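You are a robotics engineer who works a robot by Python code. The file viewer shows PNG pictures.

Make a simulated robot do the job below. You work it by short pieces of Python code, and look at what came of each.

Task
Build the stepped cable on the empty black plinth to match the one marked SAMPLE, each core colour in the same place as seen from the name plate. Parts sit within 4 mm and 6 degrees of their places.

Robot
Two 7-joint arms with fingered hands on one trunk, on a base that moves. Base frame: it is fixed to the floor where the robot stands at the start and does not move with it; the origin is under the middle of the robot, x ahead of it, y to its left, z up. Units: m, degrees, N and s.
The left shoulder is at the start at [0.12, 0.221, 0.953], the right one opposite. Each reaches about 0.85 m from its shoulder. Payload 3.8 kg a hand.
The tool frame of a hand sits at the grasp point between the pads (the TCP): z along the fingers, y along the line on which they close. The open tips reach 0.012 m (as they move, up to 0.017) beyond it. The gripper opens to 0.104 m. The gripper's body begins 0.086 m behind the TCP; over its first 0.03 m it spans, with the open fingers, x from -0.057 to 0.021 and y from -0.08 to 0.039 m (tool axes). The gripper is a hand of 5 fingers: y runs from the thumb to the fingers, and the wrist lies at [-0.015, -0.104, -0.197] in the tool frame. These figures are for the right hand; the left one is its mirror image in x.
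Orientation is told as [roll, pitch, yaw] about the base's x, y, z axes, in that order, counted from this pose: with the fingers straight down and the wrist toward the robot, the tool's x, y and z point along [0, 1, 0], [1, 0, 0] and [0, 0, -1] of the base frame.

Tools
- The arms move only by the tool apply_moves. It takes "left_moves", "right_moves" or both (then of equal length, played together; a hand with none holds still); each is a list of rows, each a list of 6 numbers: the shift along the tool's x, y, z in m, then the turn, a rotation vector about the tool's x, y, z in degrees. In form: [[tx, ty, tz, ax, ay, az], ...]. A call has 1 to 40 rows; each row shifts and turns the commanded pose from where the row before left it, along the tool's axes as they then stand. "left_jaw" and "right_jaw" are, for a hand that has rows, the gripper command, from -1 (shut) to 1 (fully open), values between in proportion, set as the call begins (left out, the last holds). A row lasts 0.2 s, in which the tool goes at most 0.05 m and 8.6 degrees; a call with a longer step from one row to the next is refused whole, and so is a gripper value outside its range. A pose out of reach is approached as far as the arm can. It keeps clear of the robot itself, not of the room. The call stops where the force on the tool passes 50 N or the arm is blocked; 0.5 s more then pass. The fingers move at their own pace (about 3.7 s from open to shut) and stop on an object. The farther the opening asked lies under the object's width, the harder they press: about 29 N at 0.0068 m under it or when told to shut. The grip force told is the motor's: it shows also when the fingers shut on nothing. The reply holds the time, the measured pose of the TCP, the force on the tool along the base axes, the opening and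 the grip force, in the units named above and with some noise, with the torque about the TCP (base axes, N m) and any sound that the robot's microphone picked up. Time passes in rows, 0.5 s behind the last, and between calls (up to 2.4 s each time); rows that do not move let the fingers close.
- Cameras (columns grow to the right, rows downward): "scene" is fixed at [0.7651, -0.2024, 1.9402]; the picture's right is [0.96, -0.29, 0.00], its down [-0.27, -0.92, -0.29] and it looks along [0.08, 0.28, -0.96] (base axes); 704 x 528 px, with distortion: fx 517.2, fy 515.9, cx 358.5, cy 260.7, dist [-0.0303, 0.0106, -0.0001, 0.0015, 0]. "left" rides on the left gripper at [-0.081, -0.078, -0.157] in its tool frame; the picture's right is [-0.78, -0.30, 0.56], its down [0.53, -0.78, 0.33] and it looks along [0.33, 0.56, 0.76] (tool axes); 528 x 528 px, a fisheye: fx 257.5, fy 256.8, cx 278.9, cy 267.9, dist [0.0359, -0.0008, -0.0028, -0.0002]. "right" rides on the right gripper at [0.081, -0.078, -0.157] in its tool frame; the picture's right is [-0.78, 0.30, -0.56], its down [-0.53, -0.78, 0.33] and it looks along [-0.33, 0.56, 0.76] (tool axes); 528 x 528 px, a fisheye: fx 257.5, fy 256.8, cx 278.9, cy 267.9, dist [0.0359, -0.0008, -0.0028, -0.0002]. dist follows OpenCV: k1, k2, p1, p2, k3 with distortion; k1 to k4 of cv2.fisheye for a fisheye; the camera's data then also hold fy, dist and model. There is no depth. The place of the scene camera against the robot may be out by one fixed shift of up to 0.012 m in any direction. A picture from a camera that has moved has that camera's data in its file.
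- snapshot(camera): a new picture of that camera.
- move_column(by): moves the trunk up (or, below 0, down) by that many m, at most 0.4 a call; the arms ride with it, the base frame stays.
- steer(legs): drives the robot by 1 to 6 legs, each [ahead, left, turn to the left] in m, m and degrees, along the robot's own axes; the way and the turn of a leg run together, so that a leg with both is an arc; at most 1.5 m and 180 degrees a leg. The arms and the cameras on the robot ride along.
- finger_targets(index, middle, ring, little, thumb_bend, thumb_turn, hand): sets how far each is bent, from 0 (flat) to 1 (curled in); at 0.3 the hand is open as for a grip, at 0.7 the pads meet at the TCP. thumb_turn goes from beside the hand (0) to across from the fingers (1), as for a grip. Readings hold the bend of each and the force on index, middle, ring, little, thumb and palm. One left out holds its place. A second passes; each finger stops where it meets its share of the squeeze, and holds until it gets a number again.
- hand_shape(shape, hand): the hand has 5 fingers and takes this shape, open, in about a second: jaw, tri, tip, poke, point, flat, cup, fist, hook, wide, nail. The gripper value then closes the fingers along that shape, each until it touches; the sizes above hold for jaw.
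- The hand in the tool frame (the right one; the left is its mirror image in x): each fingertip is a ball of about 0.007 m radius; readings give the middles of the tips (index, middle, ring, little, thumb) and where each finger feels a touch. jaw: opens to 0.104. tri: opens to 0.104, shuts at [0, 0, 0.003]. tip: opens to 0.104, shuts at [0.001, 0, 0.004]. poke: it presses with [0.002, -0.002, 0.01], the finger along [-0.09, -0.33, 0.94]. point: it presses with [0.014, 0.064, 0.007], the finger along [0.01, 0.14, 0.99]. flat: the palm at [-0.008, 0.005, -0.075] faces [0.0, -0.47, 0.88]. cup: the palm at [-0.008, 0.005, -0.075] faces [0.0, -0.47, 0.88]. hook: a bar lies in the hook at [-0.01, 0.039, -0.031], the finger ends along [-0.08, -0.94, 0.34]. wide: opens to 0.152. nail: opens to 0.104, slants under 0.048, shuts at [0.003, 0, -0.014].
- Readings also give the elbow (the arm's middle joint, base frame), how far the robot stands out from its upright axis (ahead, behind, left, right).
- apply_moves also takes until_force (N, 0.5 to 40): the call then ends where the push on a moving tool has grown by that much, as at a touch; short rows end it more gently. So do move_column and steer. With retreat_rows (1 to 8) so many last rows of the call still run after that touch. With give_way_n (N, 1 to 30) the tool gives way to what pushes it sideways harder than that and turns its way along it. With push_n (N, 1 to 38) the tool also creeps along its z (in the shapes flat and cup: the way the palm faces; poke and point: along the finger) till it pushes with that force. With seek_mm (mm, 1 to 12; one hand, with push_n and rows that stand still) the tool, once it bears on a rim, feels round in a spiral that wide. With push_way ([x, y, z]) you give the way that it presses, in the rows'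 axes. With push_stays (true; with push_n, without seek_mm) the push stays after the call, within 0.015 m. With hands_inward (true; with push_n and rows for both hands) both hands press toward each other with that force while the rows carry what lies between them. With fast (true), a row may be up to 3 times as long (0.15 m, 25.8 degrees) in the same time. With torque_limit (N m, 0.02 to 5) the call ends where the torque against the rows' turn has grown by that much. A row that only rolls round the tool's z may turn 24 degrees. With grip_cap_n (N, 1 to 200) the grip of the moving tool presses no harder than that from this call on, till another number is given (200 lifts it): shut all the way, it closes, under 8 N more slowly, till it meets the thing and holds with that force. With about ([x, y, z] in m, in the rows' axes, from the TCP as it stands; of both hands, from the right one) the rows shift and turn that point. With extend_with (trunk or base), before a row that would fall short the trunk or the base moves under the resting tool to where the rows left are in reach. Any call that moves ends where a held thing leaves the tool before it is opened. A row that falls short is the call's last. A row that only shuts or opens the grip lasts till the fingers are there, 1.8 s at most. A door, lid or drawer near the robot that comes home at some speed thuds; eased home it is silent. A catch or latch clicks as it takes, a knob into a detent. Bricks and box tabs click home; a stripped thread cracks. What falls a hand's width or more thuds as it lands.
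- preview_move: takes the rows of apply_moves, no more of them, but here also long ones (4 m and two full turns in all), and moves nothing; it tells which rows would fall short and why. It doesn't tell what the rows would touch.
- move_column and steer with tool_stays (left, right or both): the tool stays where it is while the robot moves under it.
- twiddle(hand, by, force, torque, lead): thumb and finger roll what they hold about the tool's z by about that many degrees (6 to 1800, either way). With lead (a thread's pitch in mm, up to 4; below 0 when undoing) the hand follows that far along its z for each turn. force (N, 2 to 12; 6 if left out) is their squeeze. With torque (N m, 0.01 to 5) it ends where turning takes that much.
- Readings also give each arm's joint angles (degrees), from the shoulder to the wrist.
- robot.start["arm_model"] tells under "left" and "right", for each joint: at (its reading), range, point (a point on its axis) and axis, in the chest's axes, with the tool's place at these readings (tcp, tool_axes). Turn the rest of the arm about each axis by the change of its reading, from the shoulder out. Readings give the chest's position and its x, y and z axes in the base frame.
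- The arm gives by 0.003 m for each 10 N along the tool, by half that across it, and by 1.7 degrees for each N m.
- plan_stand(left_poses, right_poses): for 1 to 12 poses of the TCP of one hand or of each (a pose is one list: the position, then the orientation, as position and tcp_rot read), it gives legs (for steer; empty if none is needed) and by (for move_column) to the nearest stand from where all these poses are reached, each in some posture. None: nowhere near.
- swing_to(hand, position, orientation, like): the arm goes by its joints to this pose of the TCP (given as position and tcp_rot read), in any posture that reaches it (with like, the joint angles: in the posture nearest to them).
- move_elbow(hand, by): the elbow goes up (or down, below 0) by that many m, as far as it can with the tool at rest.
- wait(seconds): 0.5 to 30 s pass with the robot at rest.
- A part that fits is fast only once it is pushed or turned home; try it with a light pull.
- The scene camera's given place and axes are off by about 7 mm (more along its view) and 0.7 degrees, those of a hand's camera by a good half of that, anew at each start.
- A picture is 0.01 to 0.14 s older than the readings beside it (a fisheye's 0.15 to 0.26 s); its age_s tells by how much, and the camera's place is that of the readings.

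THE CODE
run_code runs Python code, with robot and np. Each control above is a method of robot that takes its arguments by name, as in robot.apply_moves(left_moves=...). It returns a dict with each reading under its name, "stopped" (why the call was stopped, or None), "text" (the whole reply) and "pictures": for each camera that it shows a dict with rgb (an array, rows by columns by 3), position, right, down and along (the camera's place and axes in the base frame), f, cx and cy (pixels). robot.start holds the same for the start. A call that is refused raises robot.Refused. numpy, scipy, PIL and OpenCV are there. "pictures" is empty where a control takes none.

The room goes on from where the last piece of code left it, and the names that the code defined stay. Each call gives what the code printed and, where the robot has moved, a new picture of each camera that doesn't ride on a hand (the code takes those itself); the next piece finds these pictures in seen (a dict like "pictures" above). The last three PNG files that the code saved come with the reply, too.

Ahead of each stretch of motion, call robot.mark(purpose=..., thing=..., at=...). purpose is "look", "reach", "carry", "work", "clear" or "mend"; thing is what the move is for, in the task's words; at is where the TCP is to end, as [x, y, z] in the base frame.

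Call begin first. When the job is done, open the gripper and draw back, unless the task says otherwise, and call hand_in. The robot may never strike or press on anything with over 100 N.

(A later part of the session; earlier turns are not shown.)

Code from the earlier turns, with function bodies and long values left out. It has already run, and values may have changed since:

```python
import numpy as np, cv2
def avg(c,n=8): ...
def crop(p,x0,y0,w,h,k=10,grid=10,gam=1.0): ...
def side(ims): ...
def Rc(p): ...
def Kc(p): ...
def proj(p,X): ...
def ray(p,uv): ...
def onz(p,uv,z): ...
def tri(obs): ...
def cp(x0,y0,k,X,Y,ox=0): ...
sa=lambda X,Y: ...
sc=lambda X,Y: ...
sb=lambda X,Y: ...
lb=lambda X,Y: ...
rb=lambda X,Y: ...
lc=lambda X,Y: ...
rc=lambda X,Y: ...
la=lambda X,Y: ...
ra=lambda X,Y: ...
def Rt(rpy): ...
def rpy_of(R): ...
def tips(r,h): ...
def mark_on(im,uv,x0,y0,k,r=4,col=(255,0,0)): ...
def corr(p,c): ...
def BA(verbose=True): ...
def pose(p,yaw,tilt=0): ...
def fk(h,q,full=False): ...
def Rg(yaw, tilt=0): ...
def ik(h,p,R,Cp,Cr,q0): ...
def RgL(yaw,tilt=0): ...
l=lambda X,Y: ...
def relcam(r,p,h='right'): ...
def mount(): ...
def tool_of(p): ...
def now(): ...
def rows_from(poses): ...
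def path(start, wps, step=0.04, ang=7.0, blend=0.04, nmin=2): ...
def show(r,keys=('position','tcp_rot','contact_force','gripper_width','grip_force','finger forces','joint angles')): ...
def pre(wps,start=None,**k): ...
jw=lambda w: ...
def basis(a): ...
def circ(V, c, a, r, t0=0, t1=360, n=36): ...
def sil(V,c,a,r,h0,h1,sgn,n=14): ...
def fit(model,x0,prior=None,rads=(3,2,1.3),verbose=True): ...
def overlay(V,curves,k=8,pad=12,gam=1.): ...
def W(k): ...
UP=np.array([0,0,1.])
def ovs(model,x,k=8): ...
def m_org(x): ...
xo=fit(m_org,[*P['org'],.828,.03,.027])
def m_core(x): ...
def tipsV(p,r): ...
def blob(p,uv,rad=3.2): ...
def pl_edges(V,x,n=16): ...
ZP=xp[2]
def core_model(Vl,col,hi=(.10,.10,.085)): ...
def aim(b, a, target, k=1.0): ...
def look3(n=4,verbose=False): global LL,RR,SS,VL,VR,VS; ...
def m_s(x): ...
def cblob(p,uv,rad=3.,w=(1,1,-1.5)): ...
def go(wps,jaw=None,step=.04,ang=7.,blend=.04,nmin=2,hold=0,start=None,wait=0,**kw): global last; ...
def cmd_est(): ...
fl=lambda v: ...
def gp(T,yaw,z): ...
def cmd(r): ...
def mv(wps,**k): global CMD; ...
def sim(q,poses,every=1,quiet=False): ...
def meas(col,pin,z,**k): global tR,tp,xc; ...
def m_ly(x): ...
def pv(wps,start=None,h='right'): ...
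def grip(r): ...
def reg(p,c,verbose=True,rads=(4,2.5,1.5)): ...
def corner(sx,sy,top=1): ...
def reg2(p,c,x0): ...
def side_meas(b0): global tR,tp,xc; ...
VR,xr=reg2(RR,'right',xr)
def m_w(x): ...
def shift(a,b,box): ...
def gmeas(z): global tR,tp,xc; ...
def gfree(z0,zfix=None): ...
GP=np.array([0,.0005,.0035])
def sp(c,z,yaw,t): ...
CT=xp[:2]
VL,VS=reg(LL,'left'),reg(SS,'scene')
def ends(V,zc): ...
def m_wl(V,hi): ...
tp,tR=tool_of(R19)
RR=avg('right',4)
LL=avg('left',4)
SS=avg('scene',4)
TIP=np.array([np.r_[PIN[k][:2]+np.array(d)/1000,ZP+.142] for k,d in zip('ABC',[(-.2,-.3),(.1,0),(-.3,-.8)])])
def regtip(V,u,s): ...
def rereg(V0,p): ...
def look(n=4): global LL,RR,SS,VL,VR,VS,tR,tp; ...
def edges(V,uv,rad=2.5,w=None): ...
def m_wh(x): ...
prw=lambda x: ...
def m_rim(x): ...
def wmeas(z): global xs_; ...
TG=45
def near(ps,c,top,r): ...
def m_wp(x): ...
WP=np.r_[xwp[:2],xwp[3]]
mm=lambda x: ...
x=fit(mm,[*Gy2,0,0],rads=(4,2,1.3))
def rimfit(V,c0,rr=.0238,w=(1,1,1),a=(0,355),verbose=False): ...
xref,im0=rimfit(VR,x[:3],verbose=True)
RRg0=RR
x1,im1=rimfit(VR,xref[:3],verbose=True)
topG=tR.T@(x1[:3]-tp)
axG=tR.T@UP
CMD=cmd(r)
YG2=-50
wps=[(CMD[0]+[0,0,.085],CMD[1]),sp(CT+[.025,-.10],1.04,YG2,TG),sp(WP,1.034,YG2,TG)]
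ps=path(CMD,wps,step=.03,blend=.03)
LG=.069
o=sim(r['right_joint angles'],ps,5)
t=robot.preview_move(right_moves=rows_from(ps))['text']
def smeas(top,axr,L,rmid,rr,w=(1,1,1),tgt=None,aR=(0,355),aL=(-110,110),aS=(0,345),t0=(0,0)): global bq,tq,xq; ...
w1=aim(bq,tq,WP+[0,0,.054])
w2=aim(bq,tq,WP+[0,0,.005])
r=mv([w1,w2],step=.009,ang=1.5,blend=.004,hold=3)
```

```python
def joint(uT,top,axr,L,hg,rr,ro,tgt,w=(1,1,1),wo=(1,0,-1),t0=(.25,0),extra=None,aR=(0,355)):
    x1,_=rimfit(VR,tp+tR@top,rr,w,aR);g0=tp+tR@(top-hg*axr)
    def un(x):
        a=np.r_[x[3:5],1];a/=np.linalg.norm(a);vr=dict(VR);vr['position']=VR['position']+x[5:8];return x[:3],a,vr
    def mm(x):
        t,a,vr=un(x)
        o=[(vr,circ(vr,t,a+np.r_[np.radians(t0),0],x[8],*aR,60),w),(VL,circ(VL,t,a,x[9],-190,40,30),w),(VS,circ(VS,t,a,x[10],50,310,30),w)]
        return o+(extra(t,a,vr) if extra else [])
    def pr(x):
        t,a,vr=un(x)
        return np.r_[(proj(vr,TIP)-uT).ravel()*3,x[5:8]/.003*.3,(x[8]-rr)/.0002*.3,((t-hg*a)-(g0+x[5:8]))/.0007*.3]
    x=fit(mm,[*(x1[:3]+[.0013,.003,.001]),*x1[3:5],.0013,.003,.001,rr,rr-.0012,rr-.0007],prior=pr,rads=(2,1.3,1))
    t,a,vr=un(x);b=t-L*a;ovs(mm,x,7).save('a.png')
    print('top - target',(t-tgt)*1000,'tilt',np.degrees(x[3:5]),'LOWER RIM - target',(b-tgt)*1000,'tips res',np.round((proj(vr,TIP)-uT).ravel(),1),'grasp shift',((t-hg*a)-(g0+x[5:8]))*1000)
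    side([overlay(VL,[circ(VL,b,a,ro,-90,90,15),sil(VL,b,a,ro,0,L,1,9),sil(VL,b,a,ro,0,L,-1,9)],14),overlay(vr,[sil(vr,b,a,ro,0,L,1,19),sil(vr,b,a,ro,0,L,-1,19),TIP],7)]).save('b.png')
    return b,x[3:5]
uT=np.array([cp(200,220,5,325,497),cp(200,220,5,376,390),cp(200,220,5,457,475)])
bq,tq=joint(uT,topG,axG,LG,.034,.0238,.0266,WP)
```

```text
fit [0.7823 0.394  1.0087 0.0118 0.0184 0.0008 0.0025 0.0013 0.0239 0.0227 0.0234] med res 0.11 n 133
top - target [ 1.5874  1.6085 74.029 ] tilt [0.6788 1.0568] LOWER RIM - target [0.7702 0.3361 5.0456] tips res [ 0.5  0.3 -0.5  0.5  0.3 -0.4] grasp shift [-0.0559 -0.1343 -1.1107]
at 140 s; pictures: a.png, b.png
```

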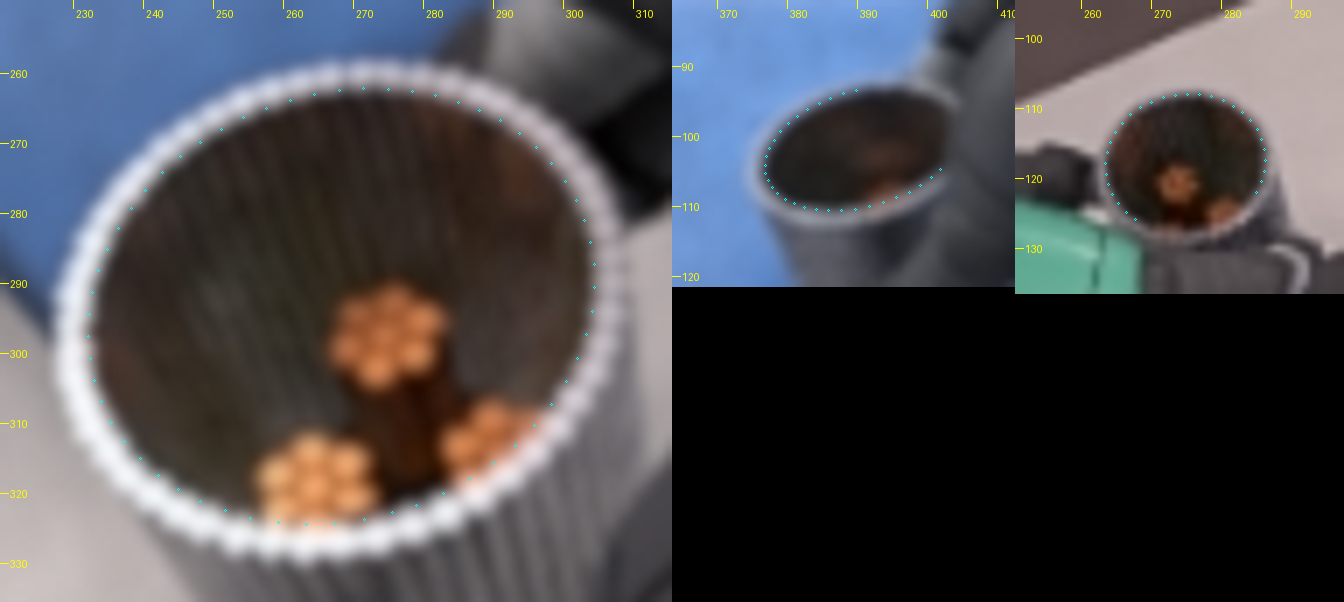

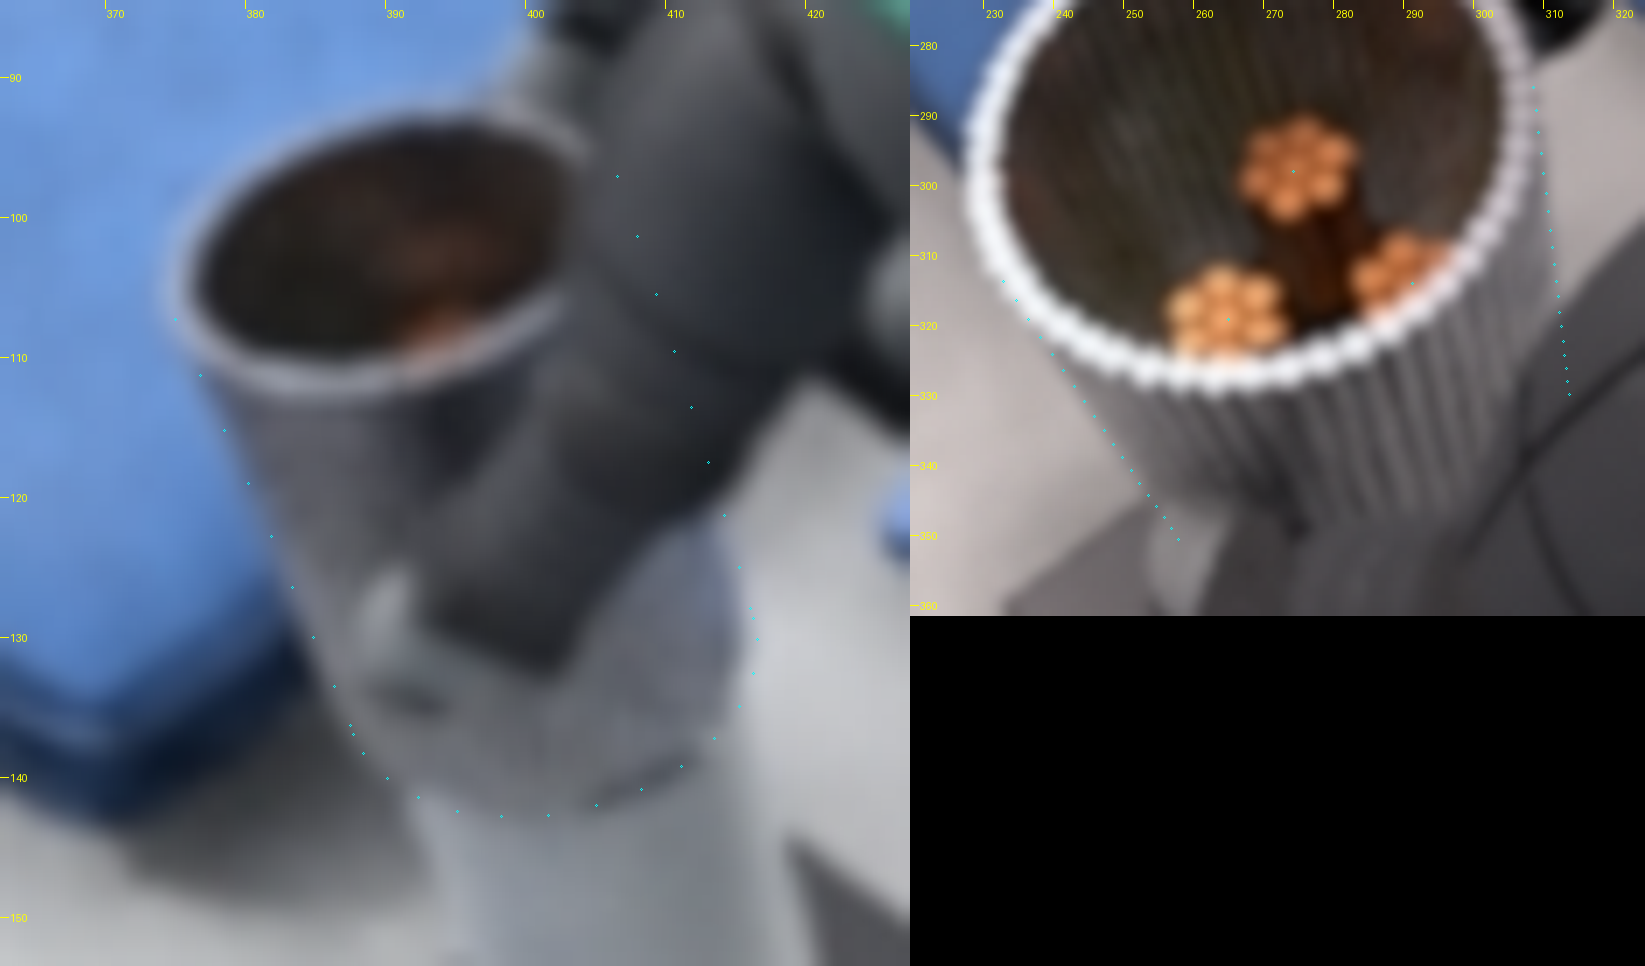

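```python
b_=bq+[.0003,.0005,0];t_=np.radians([.45,.65])
w1=aim(b_,t_,WP+[0,0,.0042]);w2=aim(b_,t_,WP+[0,0,-.010])
z0=r['right_position'][2]
r=mv([w1,w2],step=.0018,ang=.6,blend=.0005,until_force=2);grip(r);print('went down',z0-r['right_position'][2])
smeas(topG,axG,LG,.02525,.0238,tgt=WP,t0=(.25,0),aL=(-110,40))
crop(RR,200,220,170,190,5).save('c.png')
```

```text
t 142.5 stopped: None | position=[0.7754, 0.3897, 0.9607] tcp_rot=[44.1, 0.4, -49.9] contact_force=[0.5, 0.3, -1.9] gripper_width=0.0442 grip_force=14.0 finger forces=[7.2, 6.9, 0.0, 0.0, 14.0, 0.1] joint angles=[144.9, 19.6, -100.4, 99.1, -115.2, 82.3, -32.8]
   tool [0.7754 0.3895 0.9601] [ 43.99   0.54 -49.94] err mm [-1.1  0.1 -1.5] rows 12 ['stops so far: 1']
  finger 0 tip [ 8.5 29.8  4. ] touch [ 9.1 26.4  4. ]
  finger 1 tip [-8.1 29.2  4.2] touch [-7.9 24.4  4.7]
  finger 4 tip [  1.1 -31.1   2.4] touch [  0.6 -26.4   2.5]
  mean force None elbow [0.4905, 0.0581, 1.0981]
went down 0.017299999999999982
in hand: top [ 23.6495   2.282  -18.92  ] was [ 24.1261   1.4908 -19.4457] | tilt [ 0.949 -0.073] if rigid [1.0616 0.3878]
top by L+S minus by hand camera [1.3653 2.5188 1.5549] | lower rim - target [ -0.4767   0.3412 -11.6139]
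at 143 s; pictures: scene, a.png, b.png, c.png
```

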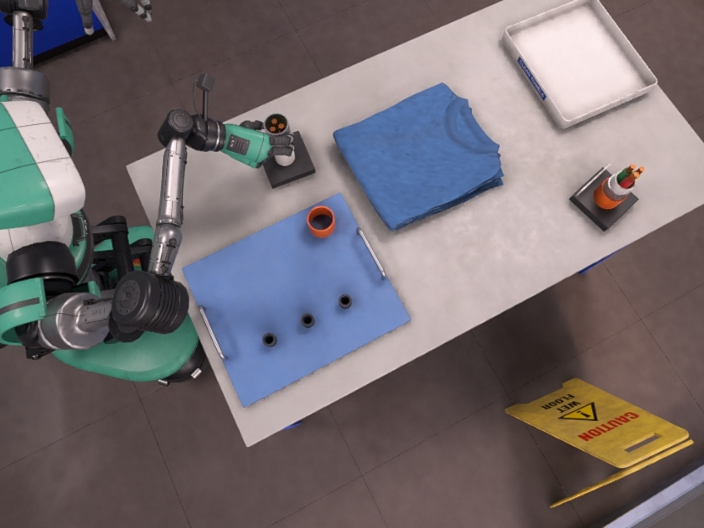

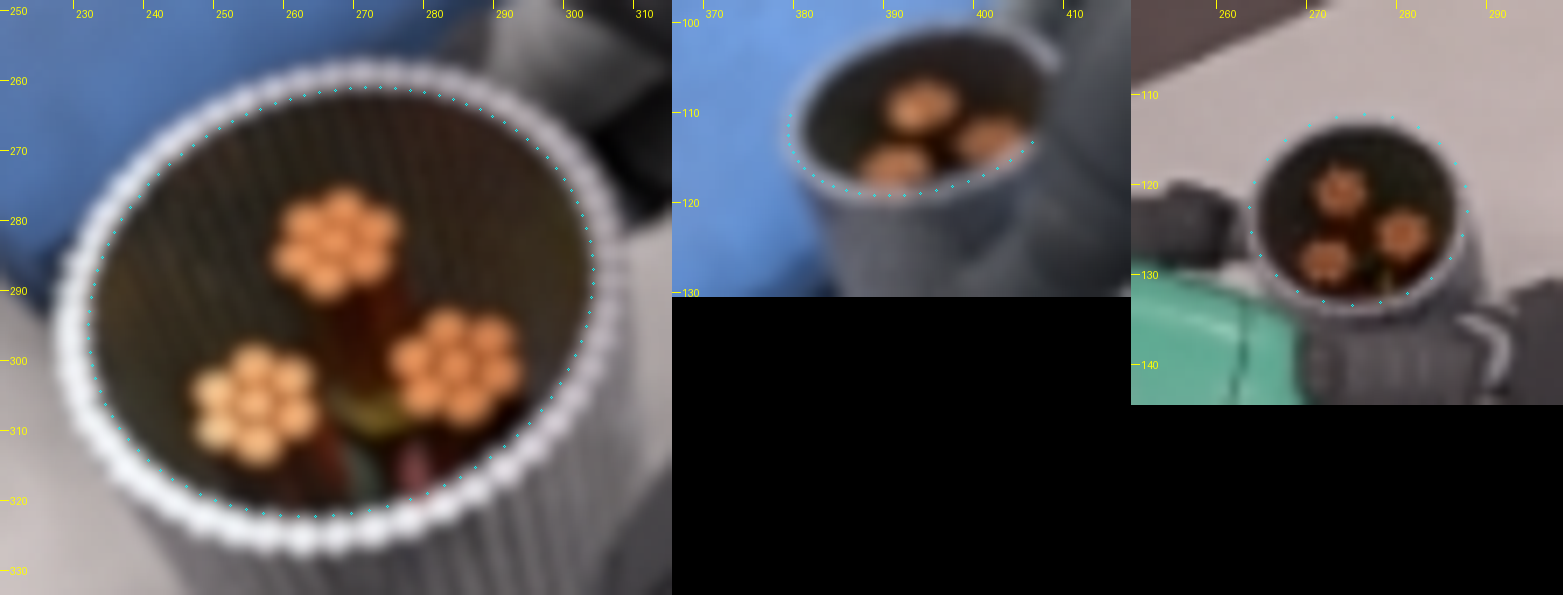

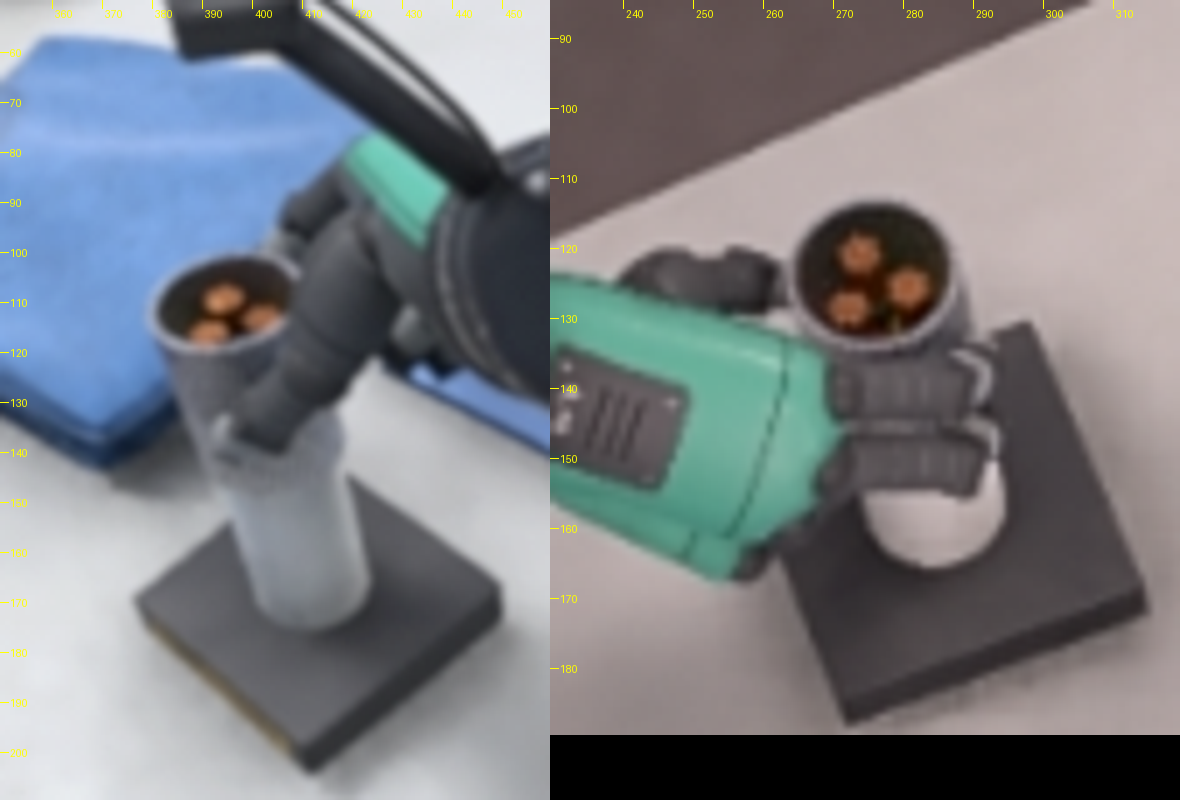

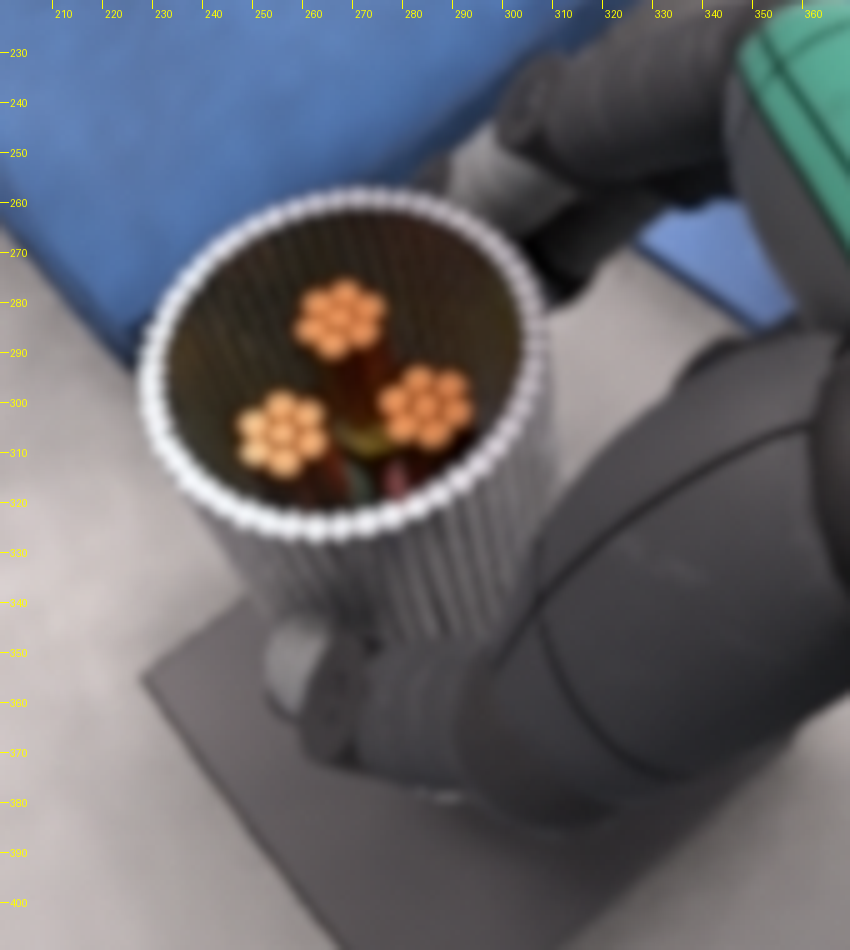

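```python
z0=r['right_position'][2]-bq[2]
t_=np.radians([.6,0])
w1=aim(bq,t_,WP+[0,.0002,-.022]);w2=aim(bq,t_,np.r_[WP[:2]+[0,.0002],ZP-.003])
assert np.linalg.norm((w2[0]-CMD[0])[:2])<.002
r=mv([w1,w2],step=.005,ang=1,blend=.004,until_force=3);grip(r)
print('rim above plinth',r['right_position'][2]-z0-ZP,'expected TCP',.8653+.014)
look();side([crop(LL,350,70,110,140,5,gam=.9),crop(SS,230,95,90,100,7,gam=.9)]).save('b.png')
crop(RR,130,130,240,270,4).save('c.png')
```

```text
t 146.8 stopped: stopped in row 19 (right hand): the force on the tool changed by as much as was asked; the commanded pose now lies on the row's line, as far along as the tool got | position=[0.7742, 0.3878, 0.8823] tcp_rot=[44.4, -0.4, -49.9] contact_force=[-0.4, 1.2, -1.4] gripper_width=0.0447 grip_force=14.4 finger forces=[7.1, 6.5, 0.0, 0.0, 13.9, 0.0] joint angles=[139.6, 19.3, -106.9, 104.4, -123.9, 79.7, -23.4]
   tool [0.776  0.3884 0.8809] [ 44.54  -0.31 -49.92] err mm [-0.6 -1.   3.5] rows 19 ['stops so far: 1']
  finger 0 tip [ 8.5 29.8  4. ] touch [ 8.4 25.4  3.6]
  finger 1 tip [-9.4 29.4  3.8] touch [-7.7 24.4  4. ]
  finger 4 tip [  1.6 -31.9   2.7] touch [  0.7 -27.6   2.4]
  mean force None elbow [0.5053, 0.0627, 1.0707]
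rim above plinth 0.0027361842391865343 expected TCP 0.8793
at 147 s; pictures: scene, b.png, c.png
```

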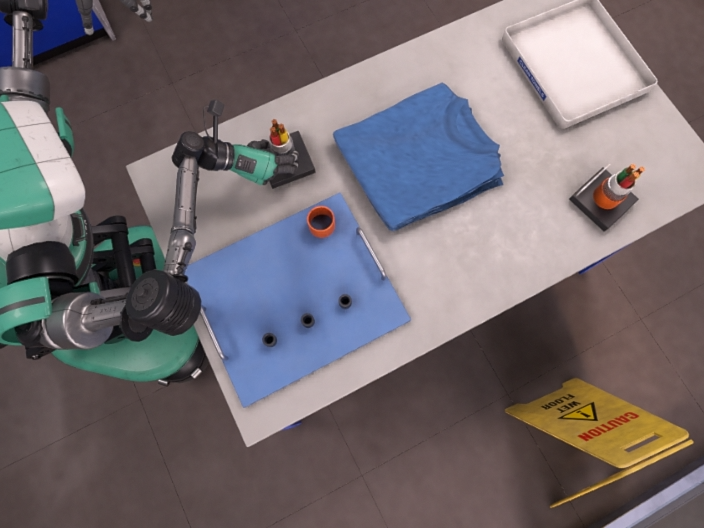

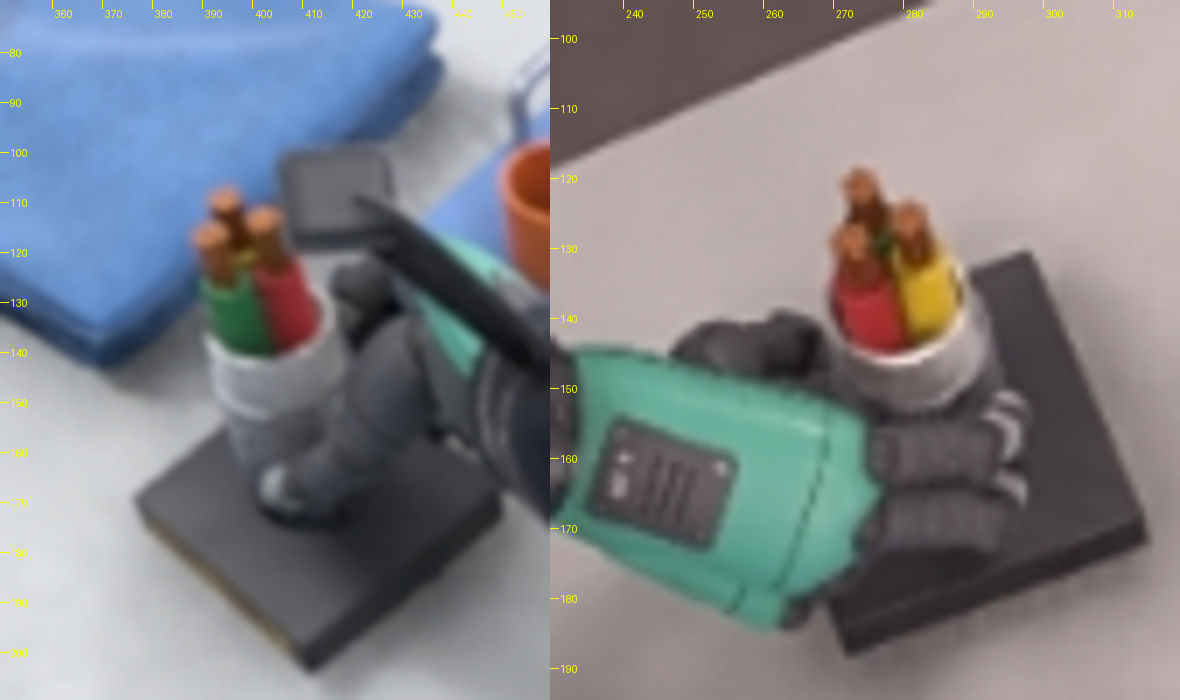

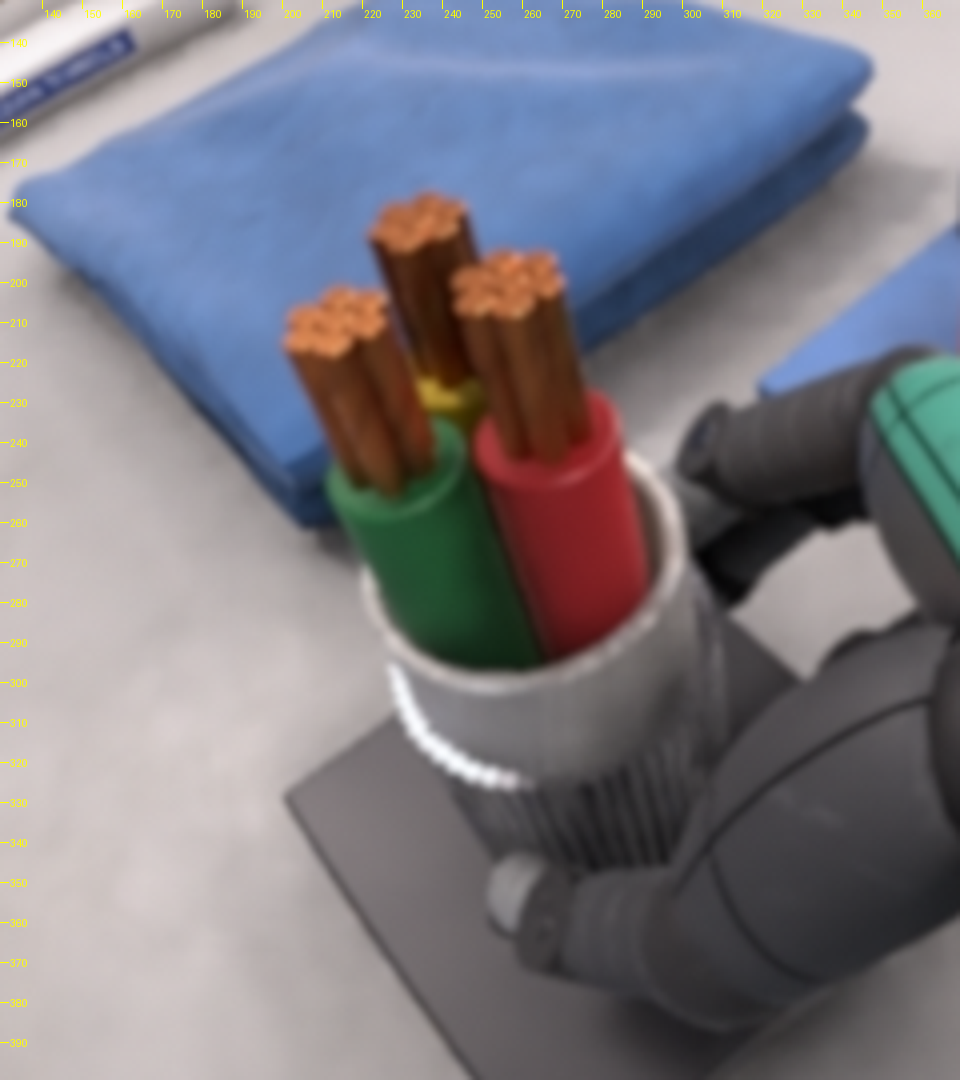

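```python
print(GP, xo)
look()
side([crop(LL,350,70,110,140,5),crop(SS,230,95,90,100,7)]).save('a.png')
from PIL import Image
Image.fromarray(SS['rgb']).save('b.png')
Image.fromarray(RR['rgb']).save('c.png')
```

```text
[0.     0.0005 0.0035] [0.8155 0.2083 0.8736 0.8314 0.03   0.0268]
at 147 s; pictures: a.png, b.png, c.png
```

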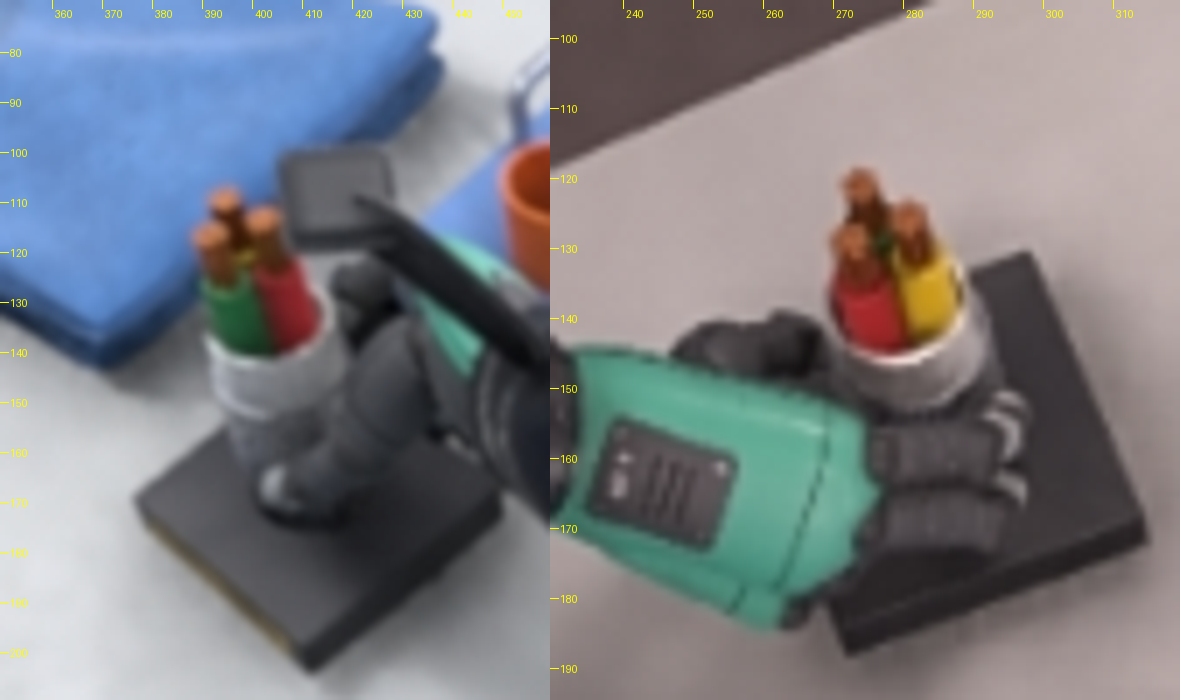

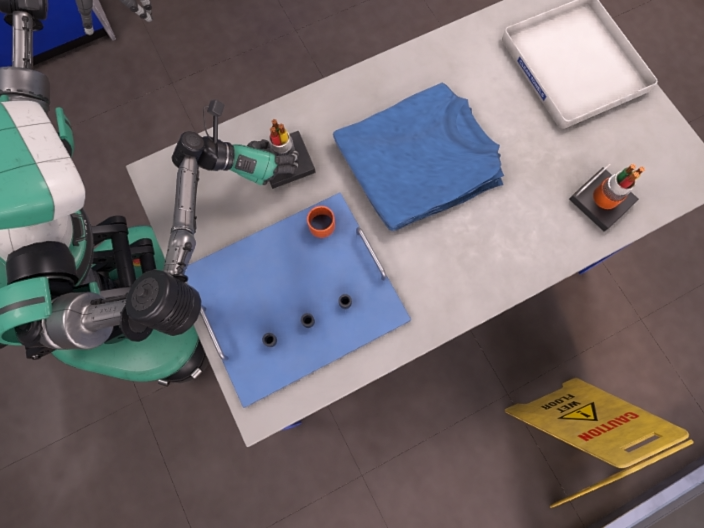

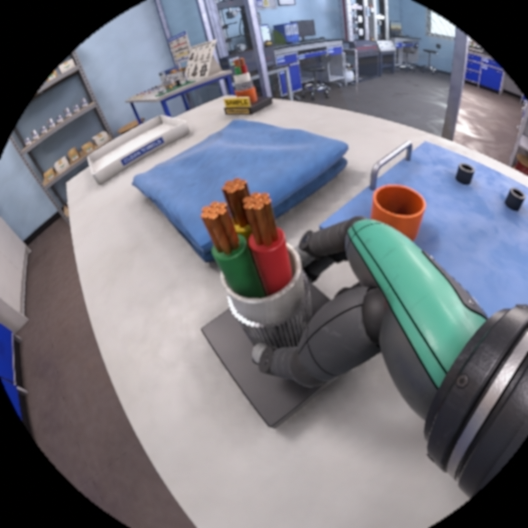

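```python
side([overlay(VL,[circ(VL,np.r_[CT[:2],ZP+.069],UP,.02525,-100,100,12)],14),overlay(VS,[circ(VS,np.r_[CT[:2],ZP+.069],UP,.02525,-100,100,12)],14)]).save('a.png')
p0,R0=CMD
go_=sp(xo,.861,-50,45)
w=[(p0-R0[:,2]*.072,R0),(go_[0]-go_[1][:,2]*.075+[0,0,.005],go_[1])]
print(w[0][0],w[1][0],go_[0])
ps=path(CMD,w+[go_])
print(pv(w+[go_]))
sim(r['right_joint angles'],ps,3);
```

```text
[0.7371 0.3558 0.9333] [0.7727 0.173  0.9215] [0.8133 0.2071 0.8635]
every row is in reach
0 [0.776 0.388 0.882] [ 45.  -0. -50.] [ 140.   19. -107.  104. -124.   80.  -23.] elb [0.505 0.061 1.071] wr [0.639 0.367 0.98 ]
3 [0.743 0.35  0.927] [ 45.  -0. -50.] [ 145.   28. -104.  114. -119.   83.  -26.] elb [0.478 0.017 1.09 ] wr [0.607 0.328 1.025]
6 [0.759 0.243 0.926] [ 45.  -0. -50.] [ 147.   48. -107.  120. -122.   76.  -37.] elb [ 0.431 -0.068  1.064] wr [0.622 0.221 1.024]
9 [0.795 0.191 0.89 ] [ 45.   0. -50.] [ 143.   54. -112.  117. -128.   67.  -41.] elb [ 0.419 -0.091  1.038] wr [0.658 0.17  0.988]
11 [0.813 0.207 0.863] [ 45.   0. -50.] [ 139.   50. -113.  113. -132.   66.  -38.] elb [ 0.44  -0.074  1.033] wr [0.676 0.185 0.961]
at 147 s; pictures: scene, a.png
```

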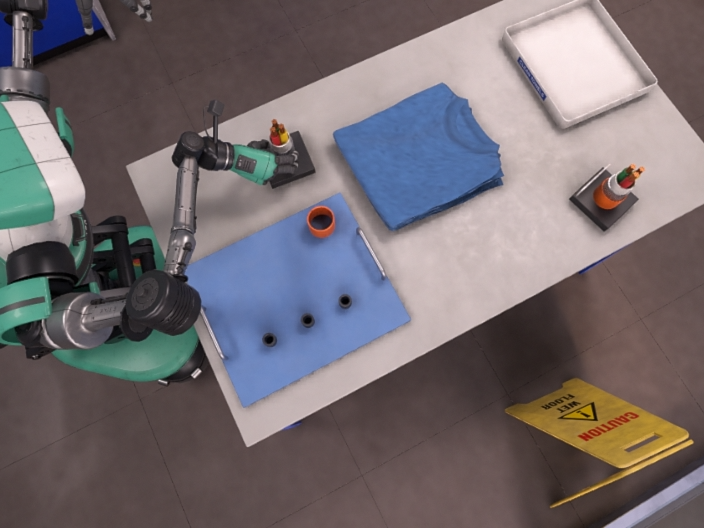

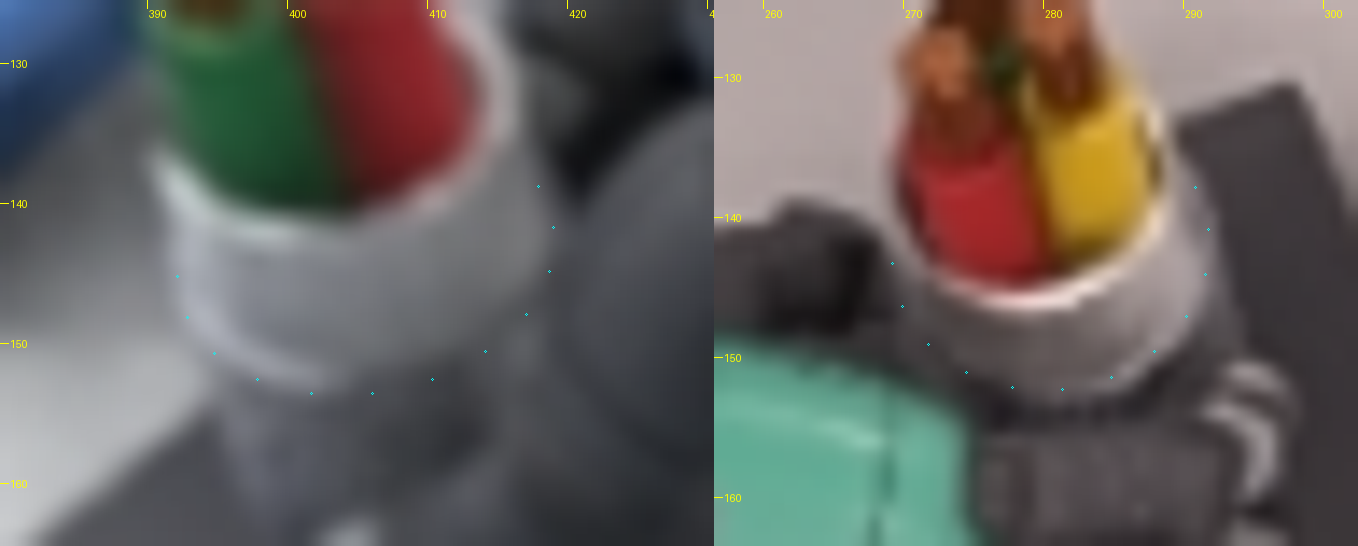

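```python
robot.mark(purpose='clear',thing='grey wire sleeve',at=[float(v) for v in w[0][0]])
r=robot.apply_moves(right_moves=[[0]*6],right_jaw=jw(.078));show(r);grip(r);CMD=cmd(r)
print(r['right_fingertips'])
assert r['right_gripper_width']>.07
pre=(go_[0]-go_[1][:,2]*.06,go_[1])
ps=path(CMD,[w[0],pre]);print('near cable',near([CMD]+ps,CT,.985,r),'near orange',near([CMD]+ps,xo,.874,r))
assert near([CMD]+ps,CT,.985,r)>.038
robot.mark(purpose='reach',thing='orange outer sleeve',at=[float(v) for v in go_[0]])
r=mv([w[0],pre],step=.03);show(r);grip(r)
look()
side([crop(LL,350,70,110,140,5),crop(SS,230,95,90,100,7)]).save('a.png')
Image.fromarray(RR['rgb']).resize((1056,1056),Image.BICUBIC).save('c.png')
```

```text
t 148.6 stopped: None | position=[0.7746, 0.3877, 0.8821] tcp_rot=[44.4, -0.4, -49.9] contact_force=[0.1, -0.1, 0.0] gripper_width=0.0787 grip_force=0.1 finger forces=[0.0, 0.1, 0.0, 0.1, 0.1, 0.0] joint angles=[139.6, 19.3, -106.9, 104.3, -123.9, 79.7, -23.4]
  mean force [0.01, -0.02, -0.15] elbow [0.5053, 0.0627, 1.0707]
[[0.0092, 0.0463, 0.0046], [-0.0083, 0.0454, 0.0034], [-0.0252, -0.0067, -0.0572], [-0.0369, -0.0074, -0.0622], [-0.0002, -0.0473, 0.0028]]
near cable 0.0465 near orange 0.1377
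t 151.2 stopped: None | position=[0.7821, 0.178, 0.9073] tcp_rot=[44.9, 0.1, -49.8] contact_force=[-0.3, 0.1, 0.7] gripper_width=0.0787 grip_force=0.0 finger forces=[0.0, 0.0, 0.1, 0.1, 0.1, 0.1] joint angles=[144.1, 58.5, -109.7, 119.6, -126.2, 68.7, -44.6]
   tool [0.7806 0.1775 0.9066] [ 44.92  -0.07 -49.75] err mm [-0.2 -2.3  0.6] rows 11 ['stops so far: 1']
t 151.2 stopped: None | position=[0.7821, 0.178, 0.9073] tcp_rot=[44.9, 0.1, -49.8] contact_force=[-0.3, 0.1, 0.7] gripper_width=0.0787 grip_force=0.0 finger forces=[0.0, 0.0, 0.1, 0.1, 0.1, 0.1] joint angles=[144.1, 58.5, -109.7, 119.6, -126.2, 68.7, -44.6]
  mean force None elbow [0.4018, -0.106, 1.0352]
at 151 s; pictures: scene, a.png, c.png
```

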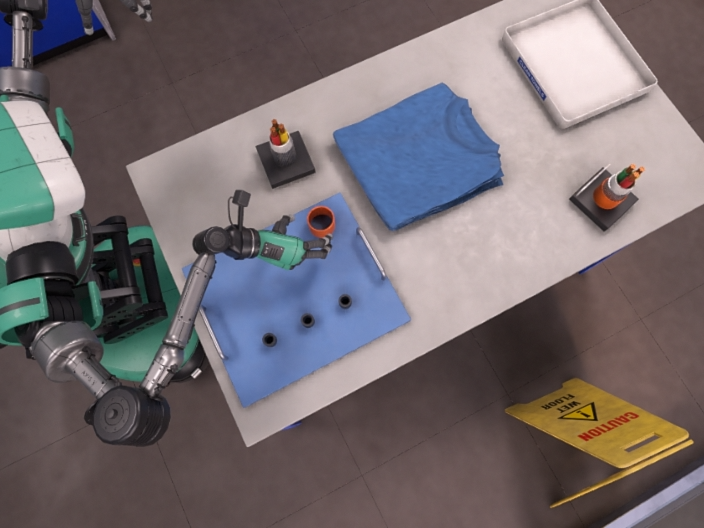

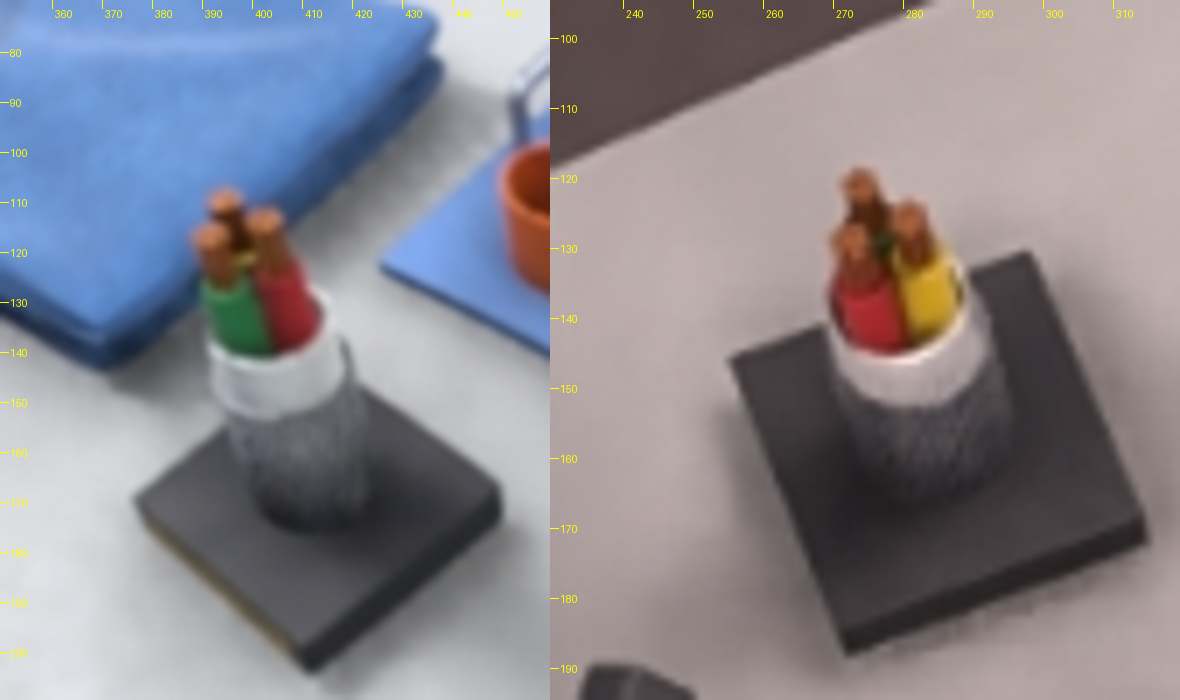

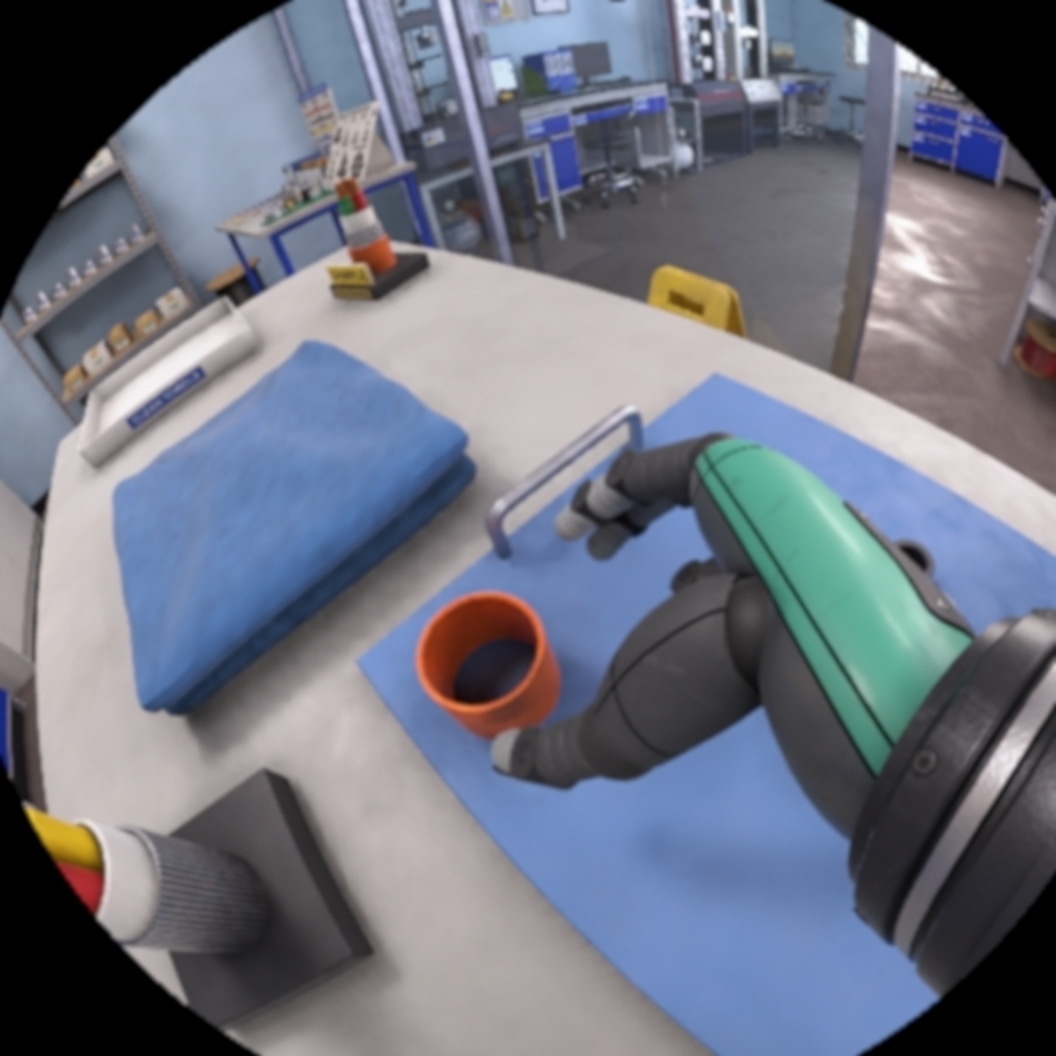

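```python
LG_,SG_,RG_=VL,VS,VR
def m_gp(x):
    b=np.r_[x[:2],ZP];t=np.r_[x[:2],x[2]];o=[]
    for V,rr in ((LG_,x[3]),(SG_,x[4])):
        o+=[(V,sil(V,b,UP,rr,.01,.066,1,14),(1,1,1)),(V,sil(V,b,UP,rr,.01,.066,-1,14),(1,1,1)),(V,circ(V,t,UP,rr,-60,60,14),(1,1,1))]
    return o
xg=fit(m_gp,[*CT[:2],ZP+.069,.0262,.0262],rads=(2,1.3,1));print('grey centre - CT',(xg[:2]-CT[:2])*1000,'top',(xg[2]-ZP)*1000,xg[3:]*1000)
ovs(m_gp,xg,12).save('a.png')
def m_o(x):
    t=x[:3];b=t-.045*UP
    return [(VR,circ(VR,t,UP,x[3],75,285,50),(1,0,-1)),(VR,sil(VR,b,UP,x[3],.005,.043,1,10),(1,0,-1)),(VR,sil(VR,b,UP,x[3],.005,.043,-1,10),(1,0,-1))]
xo2=fit(m_o,[*xo[:3],.03],prior=lambda x:(x[2]-xo[2])/.0003,rads=(4,2,1.3));print((xo2[:3]-xo[:3])*1000,xo2[3])
side([ovs(m_o,xo2,8),crop(RR,10,390,140,110,6)]).save('b.png')
```

```text
fit [0.7808 0.3918 0.9135 0.0265 0.0263] med res 0.23 n 75
grey centre - CT [ 0.585  -1.1287] top 71.66076695288848 [26.4567 26.2657]
fit [0.8139 0.2065 0.8736 0.0301] med res 0.1 n 71
[-1.6203 -1.8642  0.    ] 0.03011882518422686
at 151 s; pictures: a.png, b.png
```

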